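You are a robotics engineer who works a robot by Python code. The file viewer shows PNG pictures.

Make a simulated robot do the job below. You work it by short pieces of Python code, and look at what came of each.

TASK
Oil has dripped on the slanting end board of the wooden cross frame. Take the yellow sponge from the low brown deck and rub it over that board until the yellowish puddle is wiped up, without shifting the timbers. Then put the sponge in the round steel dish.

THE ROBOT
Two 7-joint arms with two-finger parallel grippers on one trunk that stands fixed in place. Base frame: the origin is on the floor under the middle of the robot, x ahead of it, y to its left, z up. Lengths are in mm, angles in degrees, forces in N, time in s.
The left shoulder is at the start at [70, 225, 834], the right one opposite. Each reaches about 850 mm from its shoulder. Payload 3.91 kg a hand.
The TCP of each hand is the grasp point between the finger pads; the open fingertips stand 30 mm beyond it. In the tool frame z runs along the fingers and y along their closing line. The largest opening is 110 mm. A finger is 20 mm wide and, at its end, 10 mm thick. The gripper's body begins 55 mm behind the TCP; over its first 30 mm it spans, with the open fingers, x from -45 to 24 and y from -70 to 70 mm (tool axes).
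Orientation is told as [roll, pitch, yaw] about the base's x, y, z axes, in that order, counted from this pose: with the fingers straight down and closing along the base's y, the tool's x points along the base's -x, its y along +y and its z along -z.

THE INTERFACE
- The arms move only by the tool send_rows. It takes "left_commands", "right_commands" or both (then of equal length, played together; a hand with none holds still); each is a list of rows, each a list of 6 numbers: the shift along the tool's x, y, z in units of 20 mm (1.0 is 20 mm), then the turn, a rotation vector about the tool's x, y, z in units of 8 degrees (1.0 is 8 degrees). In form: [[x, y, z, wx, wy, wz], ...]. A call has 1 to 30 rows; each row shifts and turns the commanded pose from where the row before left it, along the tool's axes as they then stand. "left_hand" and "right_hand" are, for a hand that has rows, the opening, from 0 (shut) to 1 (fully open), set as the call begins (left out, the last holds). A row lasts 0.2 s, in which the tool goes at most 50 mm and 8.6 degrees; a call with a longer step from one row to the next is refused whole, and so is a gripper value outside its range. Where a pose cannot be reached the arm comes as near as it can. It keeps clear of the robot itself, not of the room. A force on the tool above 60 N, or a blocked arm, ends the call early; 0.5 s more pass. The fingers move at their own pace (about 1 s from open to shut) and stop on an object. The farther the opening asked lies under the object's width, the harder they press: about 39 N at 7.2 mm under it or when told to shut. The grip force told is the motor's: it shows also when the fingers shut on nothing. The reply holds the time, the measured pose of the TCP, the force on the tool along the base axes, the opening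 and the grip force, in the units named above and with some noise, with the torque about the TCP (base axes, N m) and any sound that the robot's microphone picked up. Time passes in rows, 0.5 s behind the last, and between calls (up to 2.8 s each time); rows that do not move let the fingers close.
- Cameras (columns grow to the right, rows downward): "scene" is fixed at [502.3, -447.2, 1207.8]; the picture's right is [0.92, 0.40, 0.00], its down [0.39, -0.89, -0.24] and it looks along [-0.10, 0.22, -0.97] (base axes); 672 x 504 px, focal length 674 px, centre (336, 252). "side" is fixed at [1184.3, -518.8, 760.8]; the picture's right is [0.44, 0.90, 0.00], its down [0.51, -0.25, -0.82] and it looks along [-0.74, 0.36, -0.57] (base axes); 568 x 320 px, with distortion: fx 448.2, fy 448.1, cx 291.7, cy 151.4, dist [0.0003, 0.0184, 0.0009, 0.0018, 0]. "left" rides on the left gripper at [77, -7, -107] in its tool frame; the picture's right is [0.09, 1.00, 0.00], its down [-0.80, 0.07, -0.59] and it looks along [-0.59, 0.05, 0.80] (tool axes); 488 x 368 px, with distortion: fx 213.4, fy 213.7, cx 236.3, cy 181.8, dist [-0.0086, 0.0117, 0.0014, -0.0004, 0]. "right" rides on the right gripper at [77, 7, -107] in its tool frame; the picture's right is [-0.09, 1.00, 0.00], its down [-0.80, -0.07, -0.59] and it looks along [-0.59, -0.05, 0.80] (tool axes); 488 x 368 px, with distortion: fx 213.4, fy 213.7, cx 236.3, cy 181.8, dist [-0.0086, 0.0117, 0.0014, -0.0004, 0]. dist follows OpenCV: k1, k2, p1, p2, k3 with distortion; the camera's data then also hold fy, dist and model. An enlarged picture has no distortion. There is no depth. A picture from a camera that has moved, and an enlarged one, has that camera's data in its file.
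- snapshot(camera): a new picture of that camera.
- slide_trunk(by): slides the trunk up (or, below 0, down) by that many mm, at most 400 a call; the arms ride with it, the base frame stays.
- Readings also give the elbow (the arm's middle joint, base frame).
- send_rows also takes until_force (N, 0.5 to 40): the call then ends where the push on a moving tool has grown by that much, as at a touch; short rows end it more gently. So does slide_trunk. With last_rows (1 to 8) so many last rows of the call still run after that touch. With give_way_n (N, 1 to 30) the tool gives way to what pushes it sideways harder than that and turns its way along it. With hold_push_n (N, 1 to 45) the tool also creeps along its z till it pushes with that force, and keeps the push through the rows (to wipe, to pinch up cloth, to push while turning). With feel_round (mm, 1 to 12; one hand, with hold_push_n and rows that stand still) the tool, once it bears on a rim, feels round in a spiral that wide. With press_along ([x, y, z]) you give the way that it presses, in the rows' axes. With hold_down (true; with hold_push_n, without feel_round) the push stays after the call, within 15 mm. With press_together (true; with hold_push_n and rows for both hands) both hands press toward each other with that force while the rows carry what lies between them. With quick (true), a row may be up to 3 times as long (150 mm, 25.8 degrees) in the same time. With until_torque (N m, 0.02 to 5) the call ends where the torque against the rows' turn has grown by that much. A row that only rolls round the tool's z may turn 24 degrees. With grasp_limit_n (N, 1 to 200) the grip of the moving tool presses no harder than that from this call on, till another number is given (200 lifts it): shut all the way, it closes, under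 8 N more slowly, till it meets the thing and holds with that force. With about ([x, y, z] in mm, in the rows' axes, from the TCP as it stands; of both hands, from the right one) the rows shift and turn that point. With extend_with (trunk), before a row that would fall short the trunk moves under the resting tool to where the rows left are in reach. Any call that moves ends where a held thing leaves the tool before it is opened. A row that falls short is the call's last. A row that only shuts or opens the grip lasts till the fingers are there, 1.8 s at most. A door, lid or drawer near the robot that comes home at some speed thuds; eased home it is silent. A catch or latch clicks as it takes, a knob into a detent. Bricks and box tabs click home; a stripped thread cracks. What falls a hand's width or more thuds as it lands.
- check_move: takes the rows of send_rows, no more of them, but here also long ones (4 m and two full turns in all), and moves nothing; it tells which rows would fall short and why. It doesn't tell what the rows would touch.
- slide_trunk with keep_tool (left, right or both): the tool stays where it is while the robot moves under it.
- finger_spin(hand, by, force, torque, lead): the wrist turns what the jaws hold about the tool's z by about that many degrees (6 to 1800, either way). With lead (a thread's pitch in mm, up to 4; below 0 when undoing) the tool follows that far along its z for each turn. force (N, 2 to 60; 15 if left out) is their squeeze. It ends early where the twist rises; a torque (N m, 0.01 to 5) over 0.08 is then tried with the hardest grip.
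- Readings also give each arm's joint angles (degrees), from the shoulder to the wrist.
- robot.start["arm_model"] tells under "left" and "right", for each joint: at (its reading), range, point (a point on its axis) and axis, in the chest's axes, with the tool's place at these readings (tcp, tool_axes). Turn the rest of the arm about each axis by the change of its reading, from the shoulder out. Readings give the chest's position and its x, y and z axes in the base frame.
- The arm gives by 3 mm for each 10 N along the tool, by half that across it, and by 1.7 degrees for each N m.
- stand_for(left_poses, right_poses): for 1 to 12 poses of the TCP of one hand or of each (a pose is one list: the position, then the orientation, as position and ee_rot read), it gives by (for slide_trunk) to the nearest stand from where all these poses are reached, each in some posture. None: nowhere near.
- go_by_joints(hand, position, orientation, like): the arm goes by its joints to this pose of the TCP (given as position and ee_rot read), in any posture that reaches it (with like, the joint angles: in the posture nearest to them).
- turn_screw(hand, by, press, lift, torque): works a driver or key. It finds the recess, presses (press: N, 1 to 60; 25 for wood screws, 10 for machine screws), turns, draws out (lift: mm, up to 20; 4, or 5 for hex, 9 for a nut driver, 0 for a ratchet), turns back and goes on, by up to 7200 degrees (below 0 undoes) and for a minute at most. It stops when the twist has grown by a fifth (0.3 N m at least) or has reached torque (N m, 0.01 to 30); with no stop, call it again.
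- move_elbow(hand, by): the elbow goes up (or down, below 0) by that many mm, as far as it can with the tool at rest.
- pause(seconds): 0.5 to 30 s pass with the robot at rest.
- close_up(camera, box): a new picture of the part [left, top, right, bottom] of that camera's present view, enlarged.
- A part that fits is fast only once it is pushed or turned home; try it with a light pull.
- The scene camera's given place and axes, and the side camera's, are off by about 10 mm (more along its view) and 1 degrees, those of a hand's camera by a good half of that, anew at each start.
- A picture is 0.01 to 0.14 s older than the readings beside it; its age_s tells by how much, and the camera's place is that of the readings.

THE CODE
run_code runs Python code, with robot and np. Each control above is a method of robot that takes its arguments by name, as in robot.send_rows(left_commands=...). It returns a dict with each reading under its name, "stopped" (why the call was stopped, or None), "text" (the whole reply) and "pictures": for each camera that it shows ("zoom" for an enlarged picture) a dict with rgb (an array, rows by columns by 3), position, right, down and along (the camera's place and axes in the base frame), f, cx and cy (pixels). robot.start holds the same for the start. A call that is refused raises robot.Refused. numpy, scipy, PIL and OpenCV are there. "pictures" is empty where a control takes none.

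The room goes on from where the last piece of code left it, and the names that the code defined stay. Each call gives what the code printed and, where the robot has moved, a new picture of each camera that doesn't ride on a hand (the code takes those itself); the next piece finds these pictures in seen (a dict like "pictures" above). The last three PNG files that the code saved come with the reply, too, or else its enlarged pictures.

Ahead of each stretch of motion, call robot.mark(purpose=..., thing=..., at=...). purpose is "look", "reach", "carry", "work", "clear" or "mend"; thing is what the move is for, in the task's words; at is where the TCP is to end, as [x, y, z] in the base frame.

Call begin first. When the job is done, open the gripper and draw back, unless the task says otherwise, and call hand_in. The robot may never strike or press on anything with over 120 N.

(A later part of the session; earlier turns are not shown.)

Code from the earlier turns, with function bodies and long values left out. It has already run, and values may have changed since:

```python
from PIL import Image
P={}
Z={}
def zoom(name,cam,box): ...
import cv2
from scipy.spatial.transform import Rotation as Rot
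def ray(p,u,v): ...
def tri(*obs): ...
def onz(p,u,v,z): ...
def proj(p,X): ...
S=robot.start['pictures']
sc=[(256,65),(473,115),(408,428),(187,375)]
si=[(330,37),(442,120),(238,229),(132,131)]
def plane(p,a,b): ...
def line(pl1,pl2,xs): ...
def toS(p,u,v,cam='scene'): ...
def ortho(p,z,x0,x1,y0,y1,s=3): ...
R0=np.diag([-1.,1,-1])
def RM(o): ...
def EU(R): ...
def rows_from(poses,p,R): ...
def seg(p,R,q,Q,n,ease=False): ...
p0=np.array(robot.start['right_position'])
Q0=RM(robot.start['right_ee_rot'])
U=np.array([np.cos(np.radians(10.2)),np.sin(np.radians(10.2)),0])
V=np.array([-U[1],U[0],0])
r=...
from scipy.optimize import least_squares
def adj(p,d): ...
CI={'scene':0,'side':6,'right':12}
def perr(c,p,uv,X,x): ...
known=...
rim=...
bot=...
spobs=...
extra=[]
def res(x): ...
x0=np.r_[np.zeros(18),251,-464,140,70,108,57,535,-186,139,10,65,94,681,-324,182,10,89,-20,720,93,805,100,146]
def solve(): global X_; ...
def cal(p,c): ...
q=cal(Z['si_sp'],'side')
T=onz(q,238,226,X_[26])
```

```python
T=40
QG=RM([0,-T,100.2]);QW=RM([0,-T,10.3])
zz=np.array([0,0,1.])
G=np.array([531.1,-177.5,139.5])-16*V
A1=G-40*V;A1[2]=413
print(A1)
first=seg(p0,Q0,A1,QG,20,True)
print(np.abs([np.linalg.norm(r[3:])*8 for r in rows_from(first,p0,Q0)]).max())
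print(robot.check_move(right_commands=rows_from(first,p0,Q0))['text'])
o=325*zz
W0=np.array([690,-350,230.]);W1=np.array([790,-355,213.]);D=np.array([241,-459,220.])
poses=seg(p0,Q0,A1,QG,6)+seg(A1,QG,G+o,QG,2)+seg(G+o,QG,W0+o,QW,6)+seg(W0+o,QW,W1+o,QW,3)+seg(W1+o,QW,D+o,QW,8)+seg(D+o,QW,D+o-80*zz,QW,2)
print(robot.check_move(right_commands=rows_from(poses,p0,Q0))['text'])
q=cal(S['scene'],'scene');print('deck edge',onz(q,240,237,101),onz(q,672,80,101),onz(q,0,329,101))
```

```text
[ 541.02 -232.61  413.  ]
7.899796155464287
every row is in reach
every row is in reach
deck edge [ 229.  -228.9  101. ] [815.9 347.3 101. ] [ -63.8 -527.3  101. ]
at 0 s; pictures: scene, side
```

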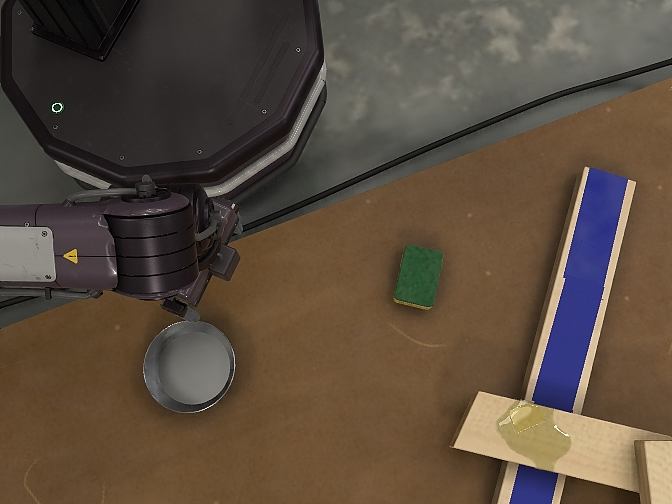

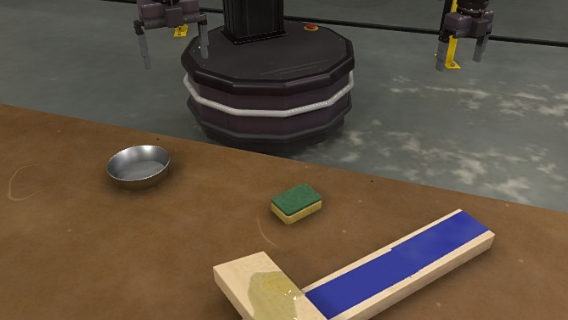

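```python
robot.mark(purpose='reach',thing='yellow sponge',at=[float(x) for x in G])
r=robot.send_rows(right_commands=rows_from(first,p0,Q0));print(r['text'])
if not r['stopped']:
    H1=robot.snapshot(camera='right')['pictures']['right']
    r=robot.slide_trunk(by=-190,keep_tool='left');print(r['text'])
    Image.fromarray(H1['rgb']).resize((976,736),Image.LANCZOS).save('h1.png')
last=r
```

```text
clock: 5.0
left_position: [441.5, 319.0, 335.5]
left_ee_rot: [0.1, 0.1, 0.0]
left_force: [-0.2, -0.3, 0.1]
left_moment: [0.06, 0.01, -0.02]
left_width: 110.0
left_grip_force: 0.1
left_joint angles: [0.3, 0.0, 15.4, 91.6, -4.9, -91.8, -10.5]
left_elbow: [91.4, 229.4, 530.4]
right_position: [540.4, -232.4, 411.9]
right_ee_rot: [0.2, -39.9, 100.0]
right_force: [-1.2, -0.3, -1.3]
right_moment: [0.02, 0.03, 0.01]
right_width: 110.0
right_grip_force: 0.0
right_joint angles: [62.6, 37.0, -76.5, 46.2, -76.0, 26.7, -6.1]
right_elbow: [295.4, -390.3, 722.5]
right joints allow a turn about the tool's z of: [180.0, -220.0]
trunk travel left (down, up): [-329.0, 611.0]
chest position: [4.1, 0.1, 833.7]
chest axes: [[1.0, 0.0, -0.0039], [0.0, 1.0, 0.0005], [0.0039, -0.0005, 1.0]]
clock: 5.9
left_position: [441.0, 318.9, 336.2]
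left_ee_rot: [0.1, 0.1, 0.0]
left_force: [0.4, 0.0, 0.4]
left_moment: [-0.01, -0.02, 0.0]
left_width: 110.0
left_grip_force: 0.0
left_joint angles: [0.2, -0.2, 15.3, 93.7, -4.1, -93.8, -11.2]
left_elbow: [88.4, 230.6, 523.7]
left hand out of reach, approached as far as the arm can: row 1
right_position: [538.9, -232.7, 402.9]
right_ee_rot: [0.1, -39.9, 100.0]
right_force: [-1.2, 0.1, 0.0]
right_moment: [0.0, -0.01, 0.03]
right_width: 110.0
right_grip_force: 0.1
right_joint angles: [63.1, 37.6, -77.9, 47.4, -75.0, 27.7, -5.0]
right_elbow: [294.9, -392.7, 713.7]
trunk travel left (down, up): [-318.0, 622.0]
chest position: [2.5, -1.2, 823.4]
chest axes: [[1.0, 0.0, -0.0038], [0.0, 1.0, 0.0006], [0.0038, -0.0006, 1.0]]
at 6 s; pictures: scene, side, h1.png
```

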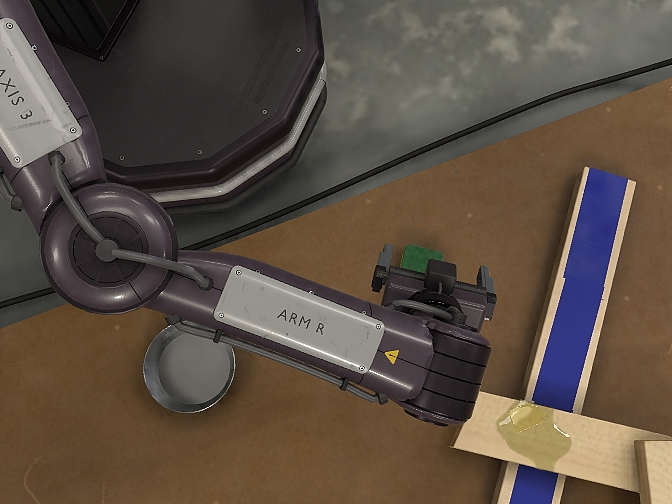

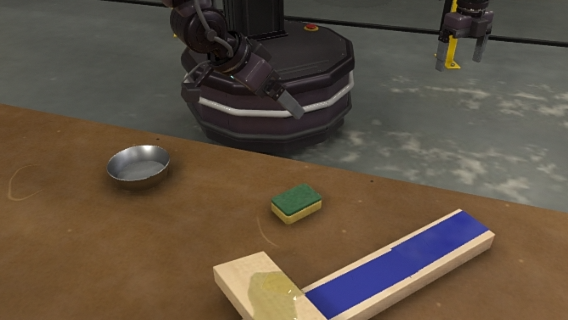

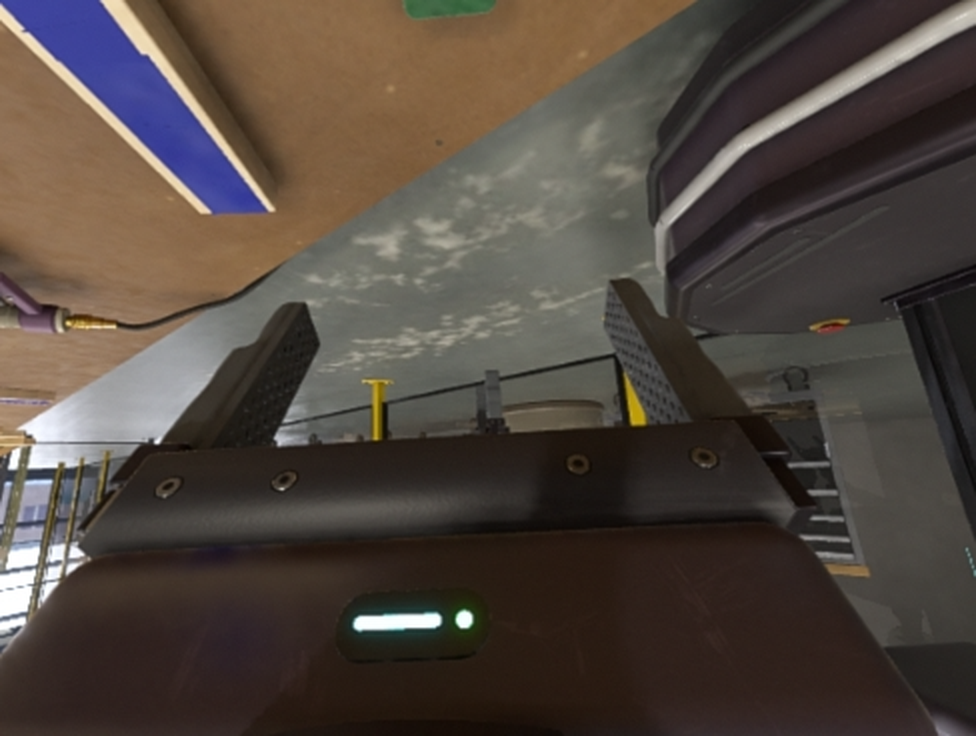

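```python
pl=np.array(last['left_position']);Ql=RM(last['left_ee_rot'])
for d in ([0,0,315],[0,0,150],[0,40,200],[60,40,200],[40,80,315]):
    print(d,robot.check_move(left_commands=rows_from(seg(pl,Ql,pl+d,Ql,16),pl,Ql))['text'])
z=zoom('hc','side',[140,0,360,124])
pr=np.array(last['right_position']);Qr=RM(last['right_ee_rot'])
q=cal(z,'side');im=z['rgb'].copy()
for t in ([0,0,0],[77,7,-107],[10,-65,30],[-10,-65,30],[0,0,-190]):
    uv=proj(q,pr+Qr@t);print(t,uv);cv2.circle(im,tuple(int(round(a)) for a in uv),2,(255,0,0),-1)
Image.fromarray(np.clip(im*1.7,0,255).astype('u1')).resize((1136,638)).save('hc.png')
```

```text
[0, 0, 315] left hand would fall short: row 3, 4, 5, 6, 7, 8, 9, 10, 11, 12, 13, 14, 15, 16 (row 3: the arm would meet the robot's body; short by 19.0 mm and 0.0 degrees; another posture of the arm reaches the last pose; with extend_with the robot looks for a place from which the rows are in reach)
[0, 0, 150] left hand would fall short: row 6, 7, 8, 9, 10, 11, 12, 13, 14, 15, 16 (row 6: the arm would meet the robot's body; short by 8.0 mm and 0.0 degrees; another posture of the arm reaches the last pose; with extend_with the robot looks for a place from which the rows are in reach)
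[0, 40, 200] left hand would fall short: row 5, 6, 7, 8, 9, 10, 11, 12, 13, 14, 15, 16 (row 5: the arm would meet the robot's body; short by 12.0 mm and 0.0 degrees; another posture of the arm reaches the last pose; with extend_with the robot looks for a place from which the rows are in reach)
[60, 40, 200] left hand would fall short: row 5, 6, 7, 8, 9, 10, 11, 12, 13, 14, 15, 16 (row 5: the arm would meet the robot's body; short by 6.0 mm and 0.0 degrees; another posture of the arm reaches the last pose; with extend_with the robot looks for a place from which the rows are in reach)
[40, 80, 315] left hand would fall short: row 3, 4, 5, 6, 7, 8, 9, 10, 11, 12, 13, 14, 15, 16 (row 3: the arm would meet the robot's body; short by 9.0 mm and 0.0 degrees; another posture of the arm reaches the last pose; with extend_with the robot looks for a place from which the rows are in reach)
hc (319, 568, 3) {'position': array([1184.3, -518.8,  760.8]), 'right': array([0.44, 0.9 , 0.  ]), 'down': array([ 0.51, -0.25, -0.82]), 'along': array([-0.74,  0.36, -0.57]), 'f': 1150.8, 'cx': 391.4, 'cy': 389.4, 'age_s': 0.084}
[0, 0, 0] [338.36 235.45]
[77, 7, -107] [159.57 240.07]
[10, -65, 30] [409.24 306.39]
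[-10, -65, 30] [427.75 282.74]
[0, 0, -190] [151.75  60.34]
at 6 s; pictures: scene, side, hc.png
```

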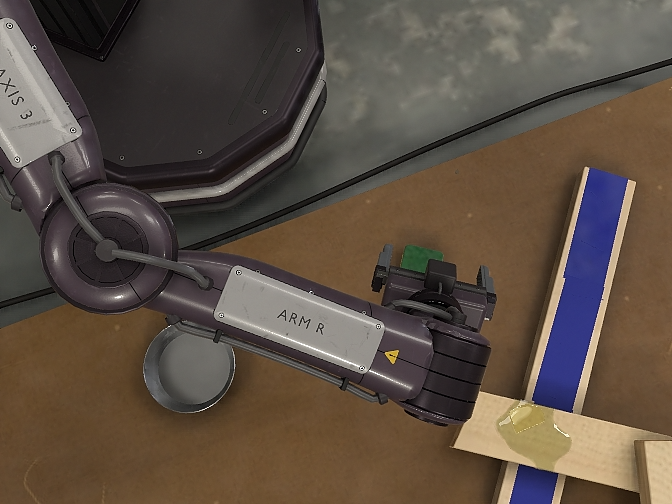

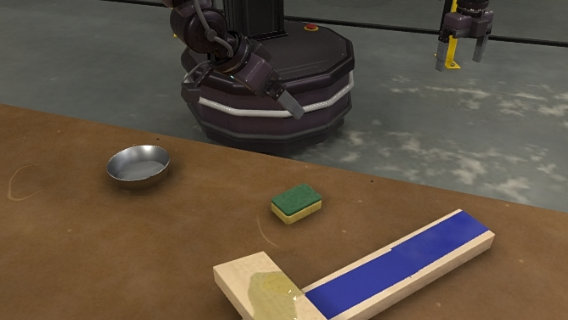

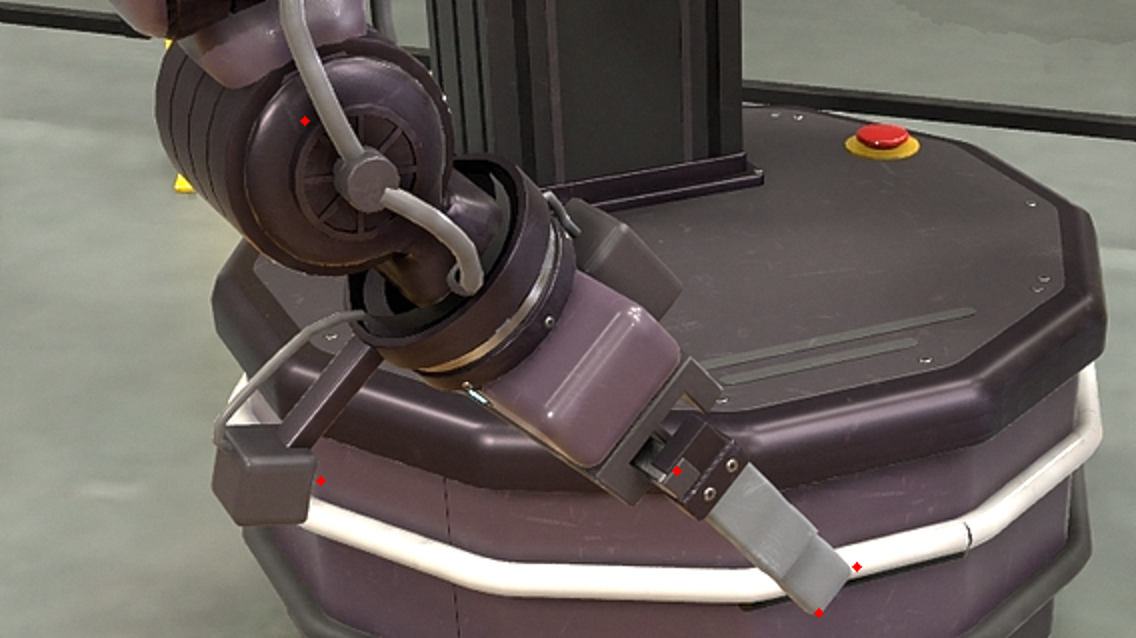

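```python
pl2=np.array([640,335,670.]);Ql2=RM([0,-40,0])
Lp=seg(pl,Ql,pl2,Ql2,13,True);Lr=rows_from(Lp,pl,Ql)
print(max(np.linalg.norm(r[:3])*20 for r in Lr))
print(robot.check_move(left_commands=Lr)['text'])
print(robot.check_move(right_commands=rows_from(seg(pr,Qr,pr+130*zz,Qr,13),pr,Qr))['text'])
# base top
print(tri((cal(S['scene'],'scene'),298,50),(cal(Z['hc'],'side'),1038/2,290/2)),tri((cal(S['scene'],'scene'),264,112),(cal(Z['hc'],'side'),925/2,360/2)),tri((cal(S['scene'],'scene'),200,152),(cal(Z['hc'],'side'),722/2,402/2)))
```

```text
44.79040876913325
every row is in reach
every row is in reach
(array([239.5,  68.2, 289.9]), [33.4, 33.4]) (array([235.3, -17.4, 264.9]), [52.8, 52.8]) (array([ 163. , -101.9,  231.8]), [56.4, 56.4])
at 6 s; pictures: scene, side
```

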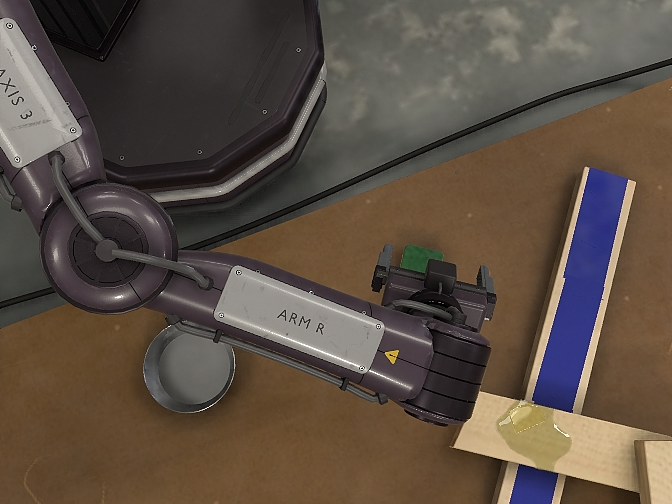

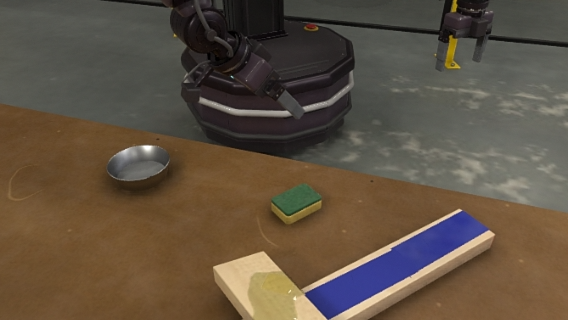

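```python
robot.mark(purpose='clear',thing='idle left hand, clear of the floor for the low trunk',at=[float(x) for x in pl2])
r=robot.send_rows(left_commands=Lr);print(r['stopped'],r['left_position'],r['left_elbow'],r['right_position'])
if not r['stopped']:
    robot.mark(purpose='reach',thing='yellow sponge',at=[float(x) for x in G])
    r=robot.slide_trunk(by=-190);print(r['text'])
last=r
print(tri((cal(S['scene'],'scene'),298,50),(cal(Z['hc'],'side'),925/2,360/2)),tri((cal(S['scene'],'scene'),264,112),(cal(Z['hc'],'side'),722/2,402/2)))
H2=robot.snapshot(camera='right')['pictures']['right']
Image.fromarray(H2['rgb']).resize((976,736),Image.LANCZOS).save('h1.png')
zoom('h2','right',[160,20,320,140])
Image.fromarray(robot.snapshot(camera='left')['pictures']['left']['rgb']).save('l.png')
```

```text
None [639.7, 337.5, 670.1] [260.6, 235.0, 587.7] [540.0, -233.6, 401.2]
clock: 12.5
left_position: [639.4, 337.8, 480.5]
left_ee_rot: [0.2, -39.8, -0.1]
left_force: [0.2, 0.8, 0.0]
left_moment: [0.02, 0.01, 0.02]
left_width: 110.0
left_grip_force: 0.1
left_joint angles: [35.5, 0.5, 13.5, 99.2, 17.4, -95.1, -30.8]
left_elbow: [259.3, 232.1, 400.0]
right_position: [540.8, -233.7, 210.4]
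right_ee_rot: [0.2, -39.8, 100.0]
right_force: [1.0, 0.6, 0.0]
right_moment: [-0.01, 0.03, 0.0]
right_width: 110.0
right_grip_force: 0.1
right_joint angles: [63.4, 37.3, -78.5, 46.8, -74.9, 28.1, -5.1]
right_elbow: [296.6, -392.9, 525.3]
trunk travel left (down, up): [-128.0, 812.0]
chest position: [2.8, -0.3, 632.3]
chest axes: [[1.0, 0.0, -0.0046], [0.0, 1.0, 0.0005], [0.0046, -0.0005, 1.0]]
(array([220.1,  50.5, 258.5]), [0.2, 0.2]) (array([215.8, -65.6, 257.1]), [0.5, 0.5])
h2 (372, 488, 3) {'position': array([ 555.2, -360.4,  243.8]), 'right': array([-0.99, -0.11,  0.06]), 'down': array([0.03, 0.24, 0.97]), 'along': array([-0.12,  0.96, -0.24]), 'f': 649.1, 'cx': 232.4, 'cy': 496.4, 'age_s': 0.086}
at 13 s; pictures: scene, side, h1.png, h2.png, l.png
```

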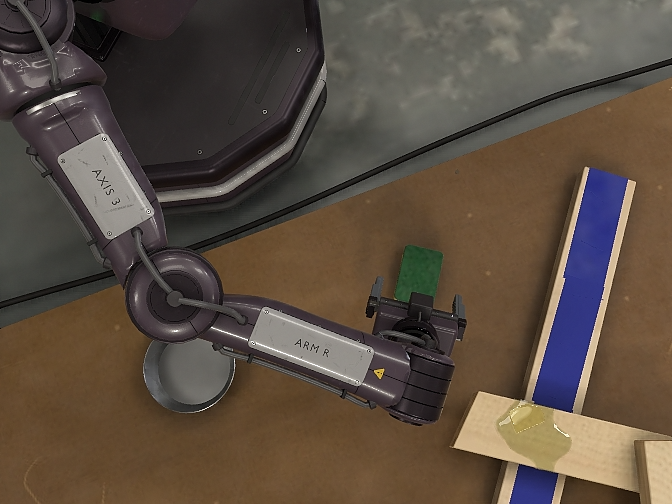

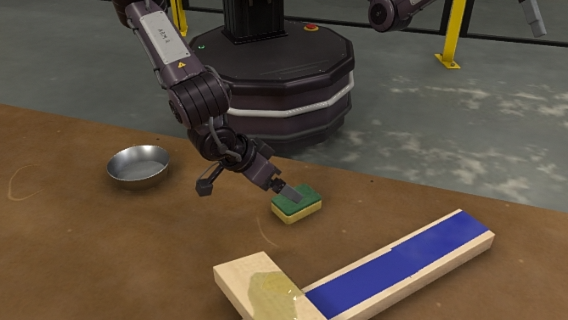

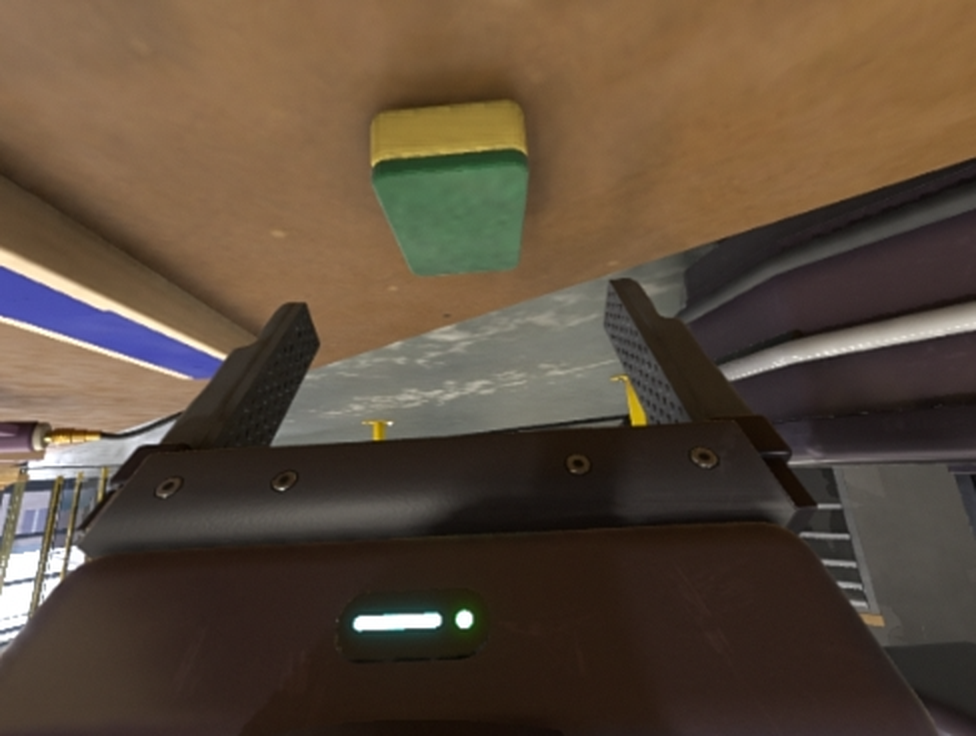

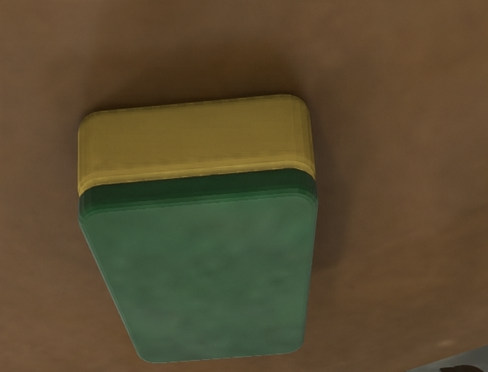

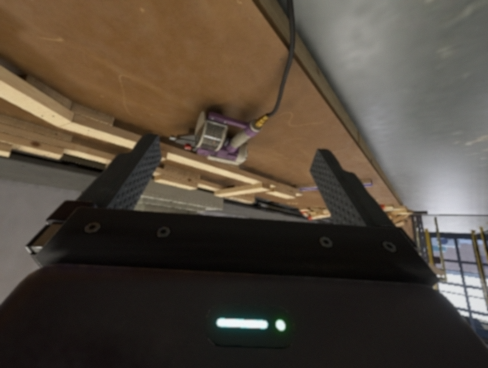

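```python
q=cal(S['scene'],'scene')
for uv in [(325,62),(285,133),(208,182)]: print(np.linalg.norm(onz(q,*uv,240)[:2]))
def spC(x):
    sx,sy,sz,sa,sw,sl=x[24:30];u=np.array([np.cos(np.radians(sa)),np.sin(np.radians(sa)),0]);v=np.array([-u[1],u[0],0])
    return [np.array([sx,sy,sz])+a*u*sw/2+b*v*sl/2 for a,b in ((-1,1),(1,1),(1,-1),(-1,-1))]
def overlay(p,c,polys,name,s=2):
    im=cv2.resize(p['rgb'],None,fx=s,fy=s,interpolation=cv2.INTER_CUBIC);q=cal(p,c)
    for pl_ in polys:
        cv2.polylines(im,[np.array([proj(q,X)*s for X in pl_]).round().astype('i4')],True,(255,0,0),1)
    Image.fromarray(im).save(name)
C=spC(X_)
print([proj(cal(Z['h2'],'right'),c).round() for c in C])
overlay(Z['h2'],'right',[C,[c-30*zz for c in C]],'ov.png')
```

```text
268.88584938594295
266.94181013846446
268.65606265260425
[array([303., 350.]), array([139., 363.]), array([ 66., 205.]), array([320., 182.])]
at 13 s; pictures: ov.png
```

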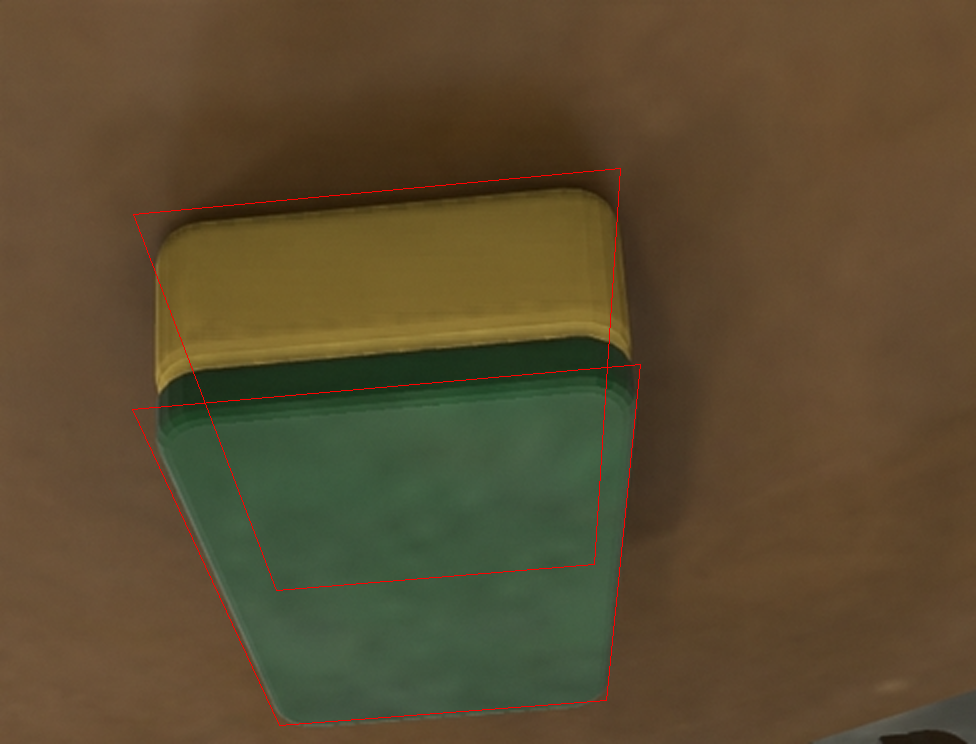

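```python
def cur(r=None):
    r=r or last;return np.array(r['right_position'],float),RM(r['right_ee_rot'])
def brief(r):
    print({k.replace('right_',''):r[k] for k in ('stopped','clock','right_position','right_ee_rot','right_force','right_moment','right_width','right_grip_force','right_joint angles','right_elbow') if k in r})
    for l in r['text'].split('\n'):
        if not l.startswith(('left_','right_','clock','chest','trunk','right joints')): print('  >',l)
r=robot.slide_trunk(by=-120,keep_tool='right');last=r;print(r['text'])
p,Q=cur()
if not r['stopped'] and r['chest position'][2]<520:
    G=np.array([531.0,-177.3,140.])-16*V
    rows=rows_from(seg(p,Q,G,QG,7,True),p,Q)
    c=robot.check_move(right_commands=rows)['text'];print(c)
    if c.startswith('every'):
        r=robot.send_rows(right_commands=rows,right_hand=0.8);last=r;brief(r)
        zoom('g1','side',[230,160,354,230])
        zoom('g2','right',[120,70,360,250])
```

```text
clock: 15.1
left_position: [638.0, 336.8, 359.6]
left_ee_rot: [0.2, -39.8, -0.1]
left_force: [0.1, 0.2, 0.2]
left_moment: [0.02, 0.02, 0.03]
left_width: 110.0
left_grip_force: 0.0
left_joint angles: [35.6, 0.6, 13.6, 99.2, 17.1, -95.2, -30.6]
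left_elbow: [263.3, 234.9, 278.3]
right_position: [540.4, -233.5, 210.3]
right_ee_rot: [0.2, -39.8, 100.0]
right_force: [1.3, 0.7, 0.3]
right_moment: [-0.03, 0.0, 0.02]
right_width: 110.0
right_grip_force: 0.1
right_joint angles: [71.0, 46.6, -71.8, 64.4, -84.1, 26.1, 5.8]
right_elbow: [280.4, -434.2, 451.8]
trunk travel left (down, up): [-8.0, 932.0]
chest position: [2.5, 0.4, 513.3]
chest axes: [[1.0, 0.0, -0.0046], [0.0, 1.0, 0.0006], [0.0046, -0.0006, 1.0]]
every row is in reach
{'stopped': None, 'clock': 17.4, 'position': [533.7, -193.2, 140.4], 'ee_rot': [-0.3, -40.1, 100.3], 'force': [0.1, -0.5, 0.5], 'moment': [0.01, -0.01, 0.02], 'width': 88.0, 'grip_force': 0.0, 'joint angles': [69.3, 43.7, -84.3, 66.1, -67.8, 29.3, 11.6], 'elbow': [284.5, -417.0, 432.7]}
g1 (319, 568, 3) {'position': array([1184.3, -518.8,  760.8]), 'right': array([0.44, 0.9 , 0.  ]), 'down': array([ 0.51, -0.25, -0.82]), 'along': array([-0.74,  0.36, -0.57]), 'f': 2041.1, 'cx': 282.7, 'cy': -39.1, 'age_s': 0.091}
g2 (372, 488, 3) {'position': array([ 549.5, -320. ,  171.5]), 'right': array([-0.99, -0.11,  0.05]), 'down': array([0.02, 0.24, 0.97]), 'along': array([-0.12,  0.96, -0.24]), 'f': 432.9, 'cx': 236.2, 'cy': 230.8, 'age_s': 0.077}
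at 17 s; pictures: scene, side, g1.png, g2.png
```

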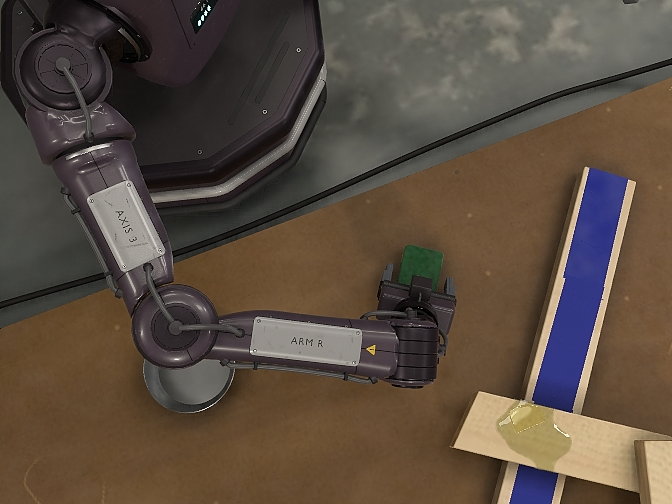

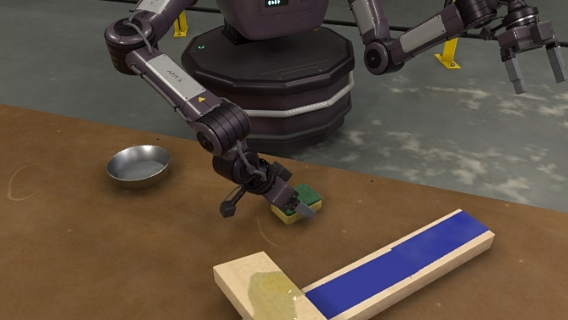

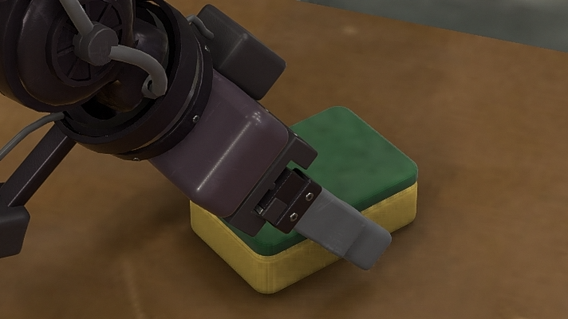

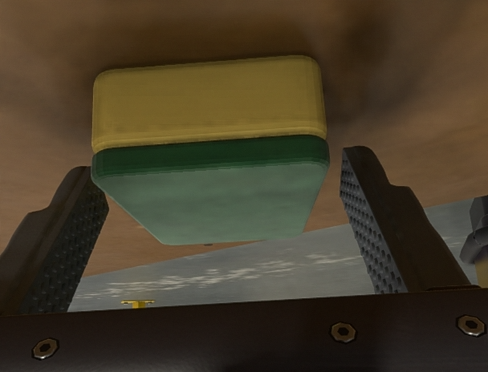

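```python
r=robot.send_rows(right_commands=[[0]*6],right_hand=0.0,grasp_limit_n=22);last=r;brief(r)
zoom('g1','side',[230,160,354,230])
zoom('g3','right',[120,70,360,250])
pG,QGm=cur()
```

```text
{'stopped': None, 'clock': 21.4, 'position': [534.7, -192.1, 141.3], 'ee_rot': [-0.1, -40.4, 100.2], 'force': [-1.8, -0.7, 5.4], 'moment': [0.03, 0.04, 0.0], 'width': 25.5, 'grip_force': 14.2, 'joint angles': [69.6, 43.3, -84.3, 65.4, -68.3, 29.9, 11.3], 'elbow': [288.7, -414.4, 433.8]}
g1 (319, 568, 3) {'position': array([1184.3, -518.8,  760.8]), 'right': array([0.44, 0.9 , 0.  ]), 'down': array([ 0.51, -0.25, -0.82]), 'along': array([-0.74,  0.36, -0.57]), 'f': 2041.1, 'cx': 282.7, 'cy': -39.1, 'age_s': 0.086}
g3 (372, 488, 3) {'position': array([ 549.8, -320. ,  172.8]), 'right': array([-0.99, -0.11,  0.06]), 'down': array([0.03, 0.23, 0.97]), 'along': array([-0.12,  0.97, -0.23]), 'f': 432.9, 'cx': 236.2, 'cy': 230.8, 'age_s': 0.071}
at 21 s; pictures: scene, side, g1.png, g3.png
```

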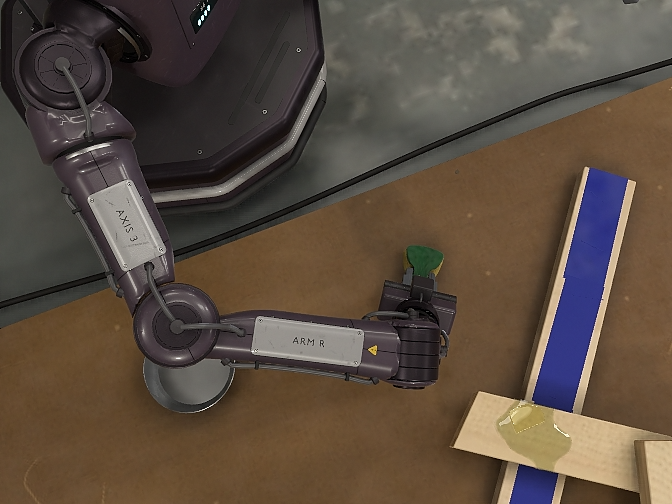

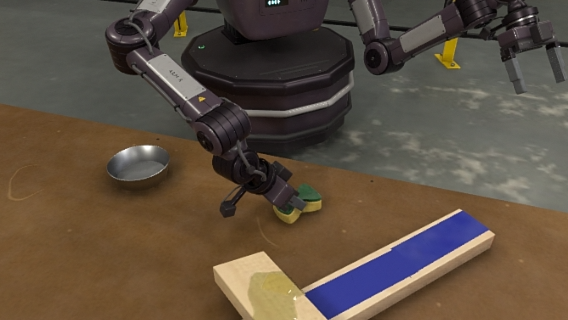

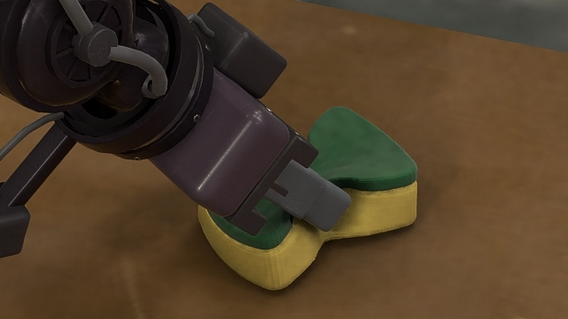

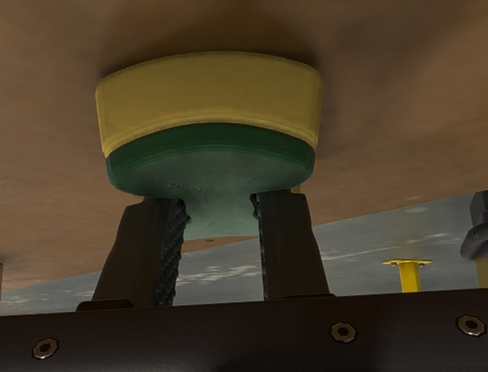

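```python
r=robot.send_rows(right_commands=[[0]*6]*2,right_hand=0.40);last=r;brief(r)
zoom('g1','side',[230,160,354,230])
zoom('g3','right',[120,70,360,250])
pG,QGm=cur()
```

```text
{'stopped': None, 'clock': 23.2, 'position': [534.7, -192.5, 141.2], 'ee_rot': [0.2, -40.3, 99.9], 'force': [0.1, 0.4, 1.6], 'moment': [0.04, 0.03, 0.02], 'width': 45.2, 'grip_force': 5.7, 'joint angles': [69.7, 43.2, -84.4, 65.3, -68.6, 29.8, 11.3], 'elbow': [288.7, -414.4, 433.8]}
g1 (319, 568, 3) {'position': array([1184.3, -518.8,  760.8]), 'right': array([0.44, 0.9 , 0.  ]), 'down': array([ 0.51, -0.25, -0.82]), 'along': array([-0.74,  0.36, -0.57]), 'f': 2041.1, 'cx': 282.7, 'cy': -39.1, 'age_s': 0.078}
g3 (372, 488, 3) {'position': array([ 551.3, -319.9,  172.9]), 'right': array([-0.99, -0.11,  0.06]), 'down': array([0.03, 0.24, 0.97]), 'along': array([-0.12,  0.97, -0.23]), 'f': 432.9, 'cx': 236.2, 'cy': 230.8, 'age_s': 0.097}
at 23 s; pictures: scene, side, g1.png, g3.png
```

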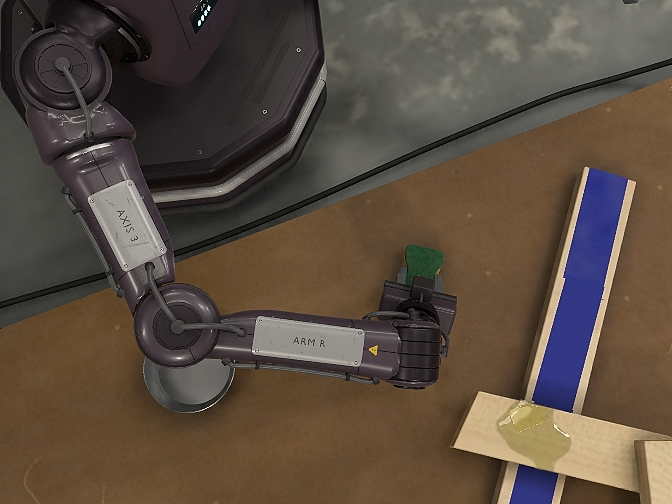

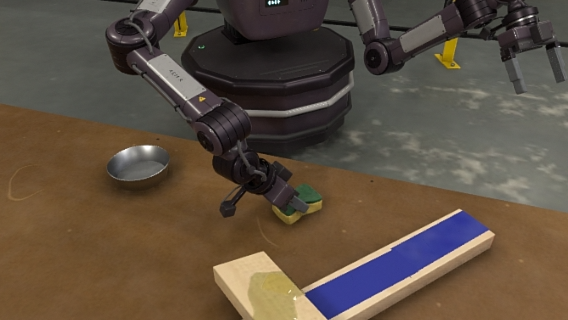

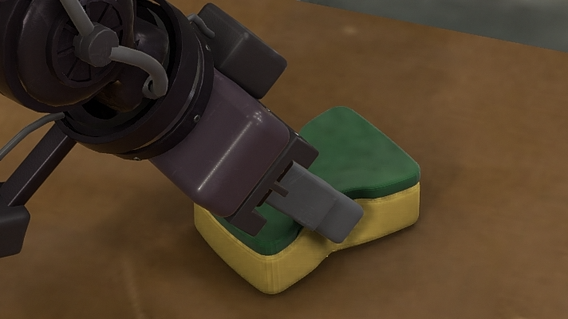

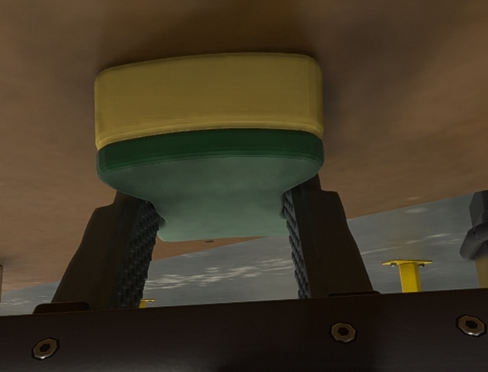

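```python
ba=np.radians(X_[33]);U=np.array([np.cos(ba),np.sin(ba),0]);V=np.array([-U[1],U[0],0]);A=np.array([X_[30],X_[31],0]);ZB=176
def B(u,v,z): return A+U*(u-16)+V*v+zz*z   # TCP for sponge centre at (u,v)
def bortho(p,c,s=4,u0=-40,u1=220,v0=-125,v1=35,z=175.5):
    uu,vv=np.meshgrid(np.arange(u0,u1,1/s),np.arange(v1,v0,-1/s))
    uv=proj(cal(p,c),A+uu[...,None]*U+vv[...,None]*V+z*zz)
    im=cv2.remap(np.ascontiguousarray(p['rgb']),uv[0].astype('f4'),uv[1].astype('f4'),cv2.INTER_CUBIC)
    for u in range(u0,u1,20):
        cv2.putText(im,str(u),((u-u0)*s-8,14),0,0.4,(255,255,255))
        for v in range(-120,v1,20): cv2.circle(im,((u-u0)*s,(v1-v)*s),1,(255,0,0),-1)
    for v in range(-120,v1,20): cv2.putText(im,str(v),(2,(v1-v)*s+4),0,0.4,(255,255,255))
    return im
Image.fromarray(bortho(Z['sc_board'],'scene')).save('b0.png')
def bez(pts,R,Q,n,r0=0.,r1=1.):
    from math import comb
    rv=Rot.from_matrix(R.T@Q).as_rotvec();out=[];m=len(pts)-1
    sm=lambda s:s*s*(3-2*s)
    for i in range(1,n+1):
        t=i/n;s=sm(t)
        out.append((sum(comb(m,k)*s**k*(1-s)**(m-k)*np.array(pts[k],float) for k in range(m+1)),R@Rot.from_rotvec(rv*sm(np.clip((t-r0)/(r1-r0),0,1))).as_matrix()))
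    return out
p,Q=cur();QW=RM([0,-40.2,10.3]);E=B(35,-27,228)
path=bez([p,p+130*zz,E+45*zz-20*U,E],Q,QW,20,0.12,0.97)
rows=rows_from(path,p,Q)
print(np.array([x[0] for x in path]).round(),max(np.linalg.norm(r[3:])*8 for r in rows))
c=robot.check_move(right_commands=rows_from(path+[(B(35,-27,212),QW),(B(135,-27,212),QW),(B(135,-66,212),QW),(B(35,-66,212),QW)],p,Q))['text'];print(c)
if c.startswith('every'):
    robot.mark(purpose='carry',thing='yellow sponge to the end board',at=[float(x) for x in E])
    r=robot.send_rows(right_commands=rows,right_hand=0.36);last=r;brief(r)
    zoom('g1','side',[160,210,355,320])
    zoom('g4','right',[90,20,390,246])
```

```text
[[ 535. -193.  144.]
 [ 535. -193.  152.]
 [ 536. -194.  163.]
 [ 539. -197.  178.]
 [ 544. -202.  193.]
 [ 552. -211.  208.]
 [ 564. -222.  222.]
 [ 577. -235.  234.]
 [ 593. -251.  244.]
 [ 611. -267.  250.]
 [ 628. -284.  254.]
 [ 645. -299.  255.]
 [ 660. -313.  253.]
 [ 673. -323.  250.]
 [ 684. -331.  245.]
 [ 691. -336.  240.]
 [ 696. -339.  236.]
 [ 699. -340.  232.]
 [ 701. -340.  229.]
 [ 701. -340.  228.]] 7.89063248707822
every row is in reach
{'stopped': 'stopped in row 5 (right hand): the held thing left the tool; the commanded pose is now the measured one', 'clock': 24.5, 'position': [541.6, -198.4, 185.4], 'ee_rot': [0.0, -40.0, 96.1], 'force': [-0.3, -0.5, -0.8], 'moment': [0.04, 0.04, -0.02], 'width': 40.5, 'grip_force': 5.5, 'joint angles': [71.7, 47.3, -80.3, 71.1, -70.5, 28.0, 17.6], 'elbow': [278.7, -433.0, 449.2]}
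  > stopped in row 5 (right hand): the held thing left the tool; the commanded pose is now the measured one
g1 (319, 568, 3) {'position': array([1184.3, -518.8,  760.8]), 'right': array([0.44, 0.9 , 0.  ]), 'down': array([ 0.51, -0.25, -0.82]), 'along': array([-0.74,  0.36, -0.57]), 'f': 1300.9, 'cx': 383.6, 'cy': -170.0, 'age_s': 0.095}
g4 (372, 488, 3) {'position': array([ 548.5, -326.7,  218. ]), 'right': array([-1.  , -0.04,  0.06]), 'down': array([0.05, 0.24, 0.97]), 'along': array([-0.06,  0.97, -0.24]), 'f': 346.6, 'cx': 237.7, 'cy': 265.9, 'age_s': 0.08}
at 24 s; pictures: scene, side, b0.png, g1.png, g4.png
```

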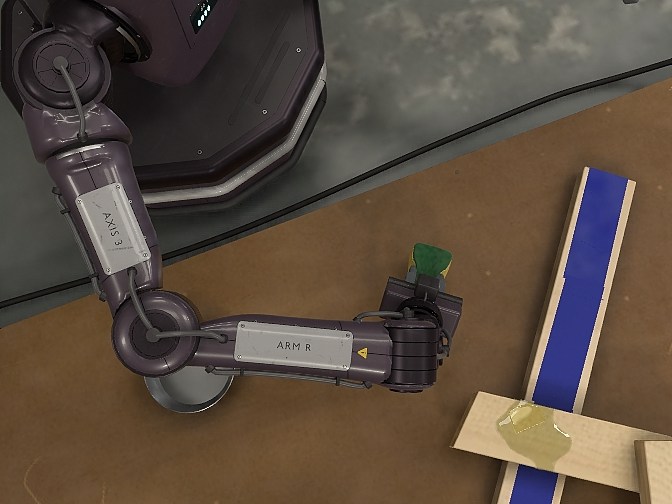

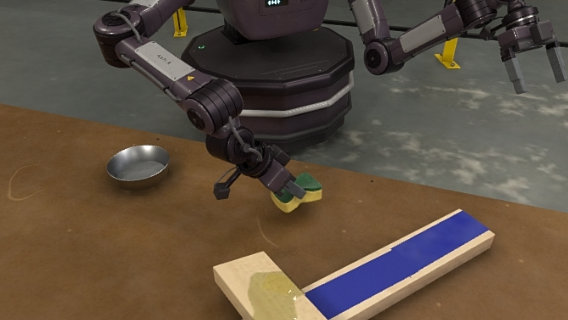

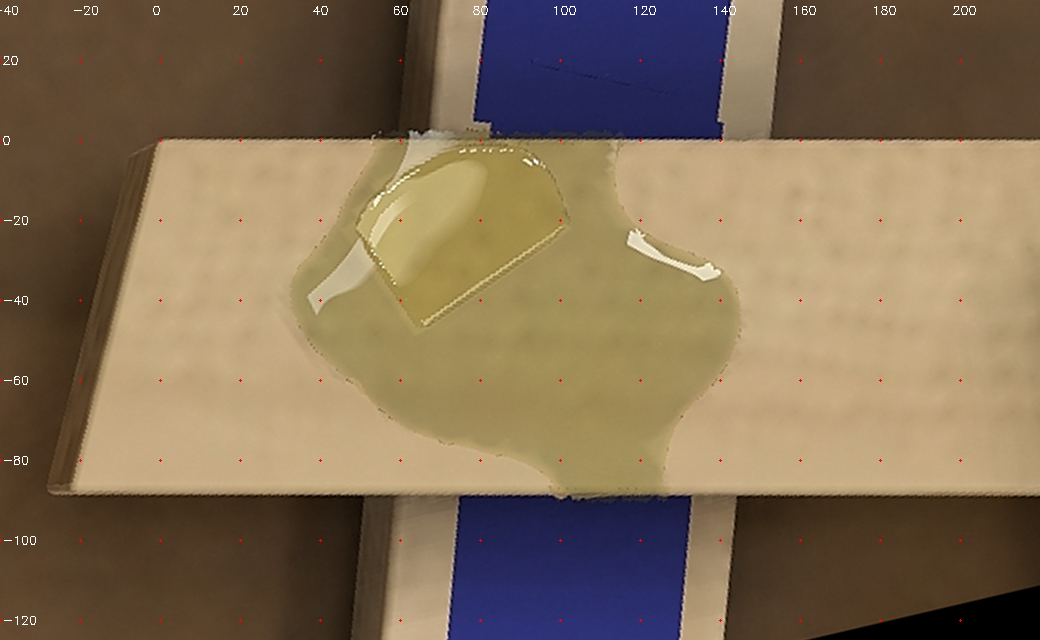

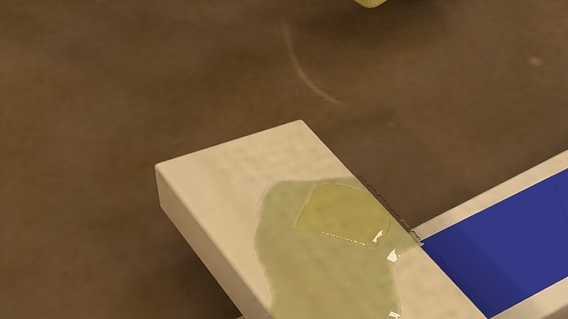

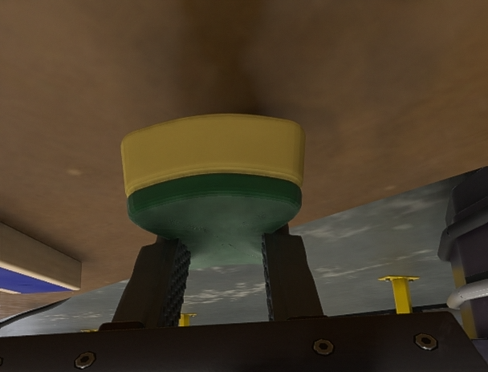

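```python
zoom('g1','side',[250,160,344,213+6])
zoom('g5','right',[120,70,360,250])
zoom('g6','scene',[370,225,482,309])
p,Q=cur()
Ct=[QGm.T@(c-pG) for c in C];Cb=[QGm.T@(c-30*zz-pG) for c in C]
def spoly(): 
    p,Q=cur();return [[p+Q@c for c in Ct],[p+Q@c for c in Cb]]
overlay(Z['g1'],'side',spoly(),'g1.png');overlay(Z['g5'],'right',spoly(),'g5.png')
```

```text
g1 (319, 568, 3) {'position': array([1184.3, -518.8,  760.8]), 'right': array([0.44, 0.9 , 0.  ]), 'down': array([ 0.51, -0.25, -0.82]), 'along': array([-0.74,  0.36, -0.57]), 'f': 2422.5, 'cx': 255.5, 'cy': -46.4, 'age_s': 0.095}
g5 (372, 488, 3) {'position': array([ 548.5, -326.7,  218. ]), 'right': array([-1.  , -0.04,  0.06]), 'down': array([0.05, 0.24, 0.97]), 'along': array([-0.06,  0.97, -0.24]), 'f': 432.9, 'cx': 236.2, 'cy': 230.8, 'age_s': 0.08}
g6 (504, 672, 3) {'position': array([ 502.3, -447.2, 1207.8]), 'right': array([0.92, 0.4 , 0.  ]), 'down': array([ 0.39, -0.89, -0.24]), 'along': array([-0.1 ,  0.22, -0.97]), 'f': 4046.5, 'cx': -204.0, 'cy': 162.0, 'age_s': 0.08}
at 24 s; pictures: g6.png, g1.png, g5.png
```

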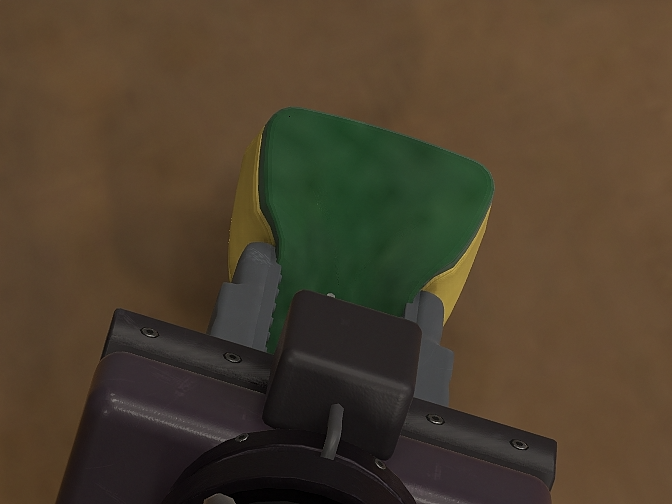

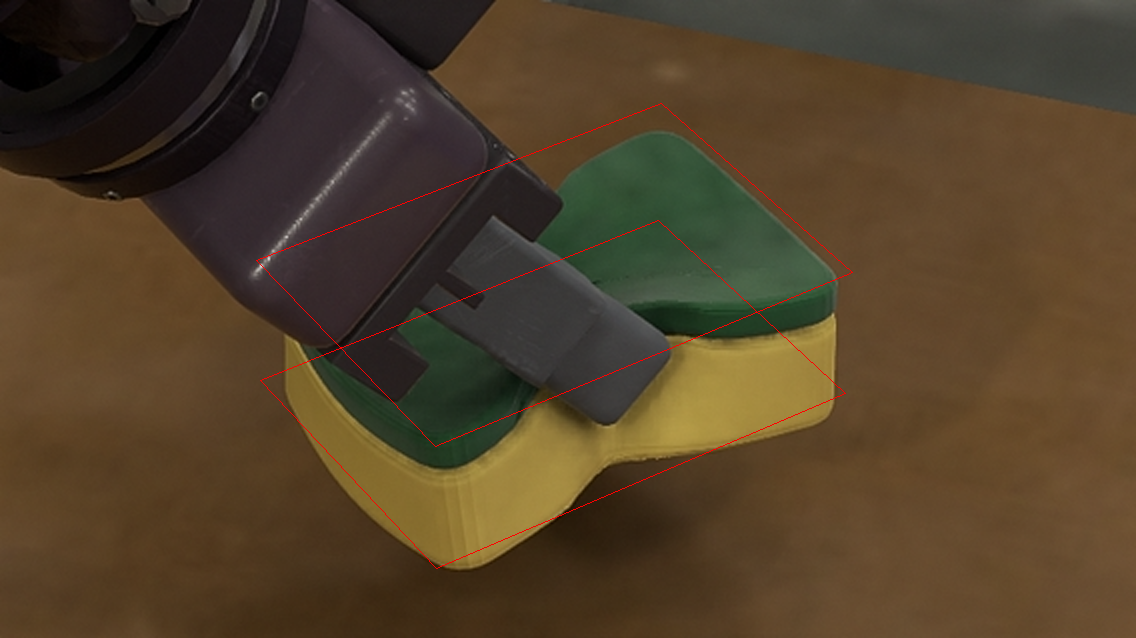

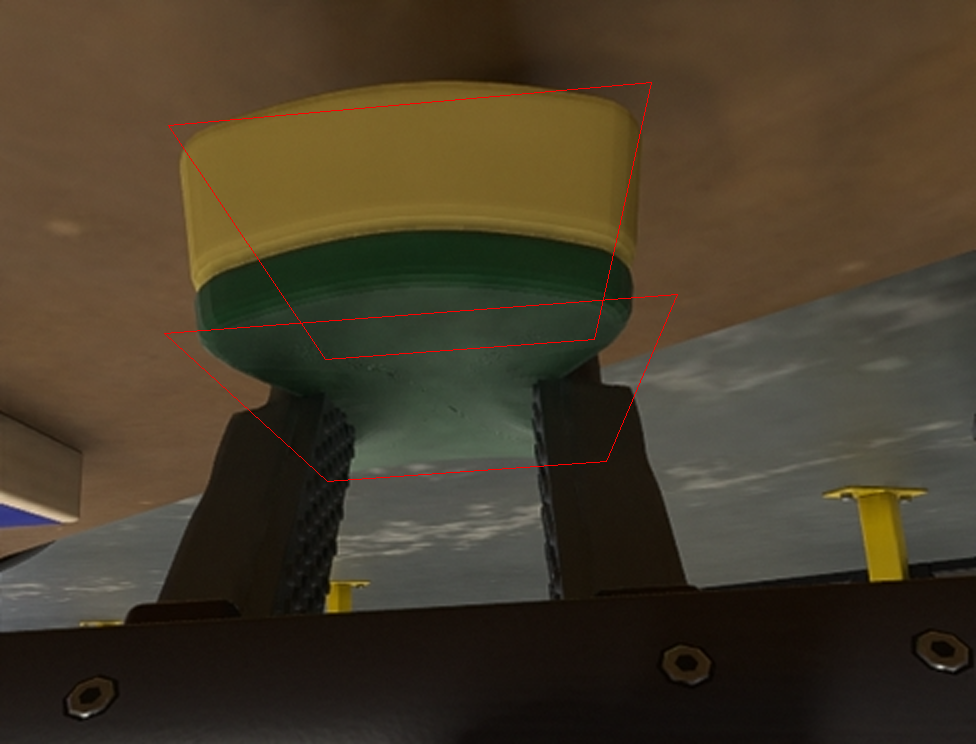

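```python
p,Q=cur();E=B(35,-27,230)
path=bez([p,p+70*zz+[15,-15,0],E+40*zz-20*U,E],Q,QW,16,0.0,1.0)
rows=rows_from(path,p,Q)
print(max(np.linalg.norm(r[3:])*8 for r in rows))
c=robot.check_move(right_commands=rows)['text'];print(c)
if c.startswith('every'):
    robot.mark(purpose='carry',thing='yellow sponge to the end board',at=[float(x) for x in E])
    r=robot.send_rows(right_commands=rows);last=r;brief(r)
    zoom('g1','side',[160,210,355,320])
    zoom('g4','right',[90,20,390,246])
```

```text
8.001872985127138
every row is in reach
{'stopped': None, 'clock': 28.0, 'position': [701.8, -339.6, 230.7], 'ee_rot': [-0.2, -40.4, 10.5], 'force': [1.1, -0.1, -0.4], 'moment': [0.0, 0.01, -0.05], 'width': 40.7, 'grip_force': 6.7, 'joint angles': [65.1, 51.7, -64.5, 71.0, -47.8, -15.7, 83.3], 'elbow': [254.3, -450.5, 438.7]}
g1 (319, 568, 3) {'position': array([1184.3, -518.8,  760.8]), 'right': array([0.44, 0.9 , 0.  ]), 'down': array([ 0.51, -0.25, -0.82]), 'along': array([-0.74,  0.36, -0.57]), 'f': 1300.9, 'cx': 383.6, 'cy': -170.0, 'age_s': 0.075}
g4 (372, 488, 3) {'position': array([ 573.9, -355.4,  261.4]), 'right': array([-0.12,  0.99,  0.06]), 'down': array([ 0.23, -0.03,  0.97]), 'along': array([ 0.97,  0.13, -0.23]), 'f': 346.6, 'cx': 237.7, 'cy': 265.9, 'age_s': 0.094}
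at 28 s; pictures: scene, side, g1.png, g4.png
```

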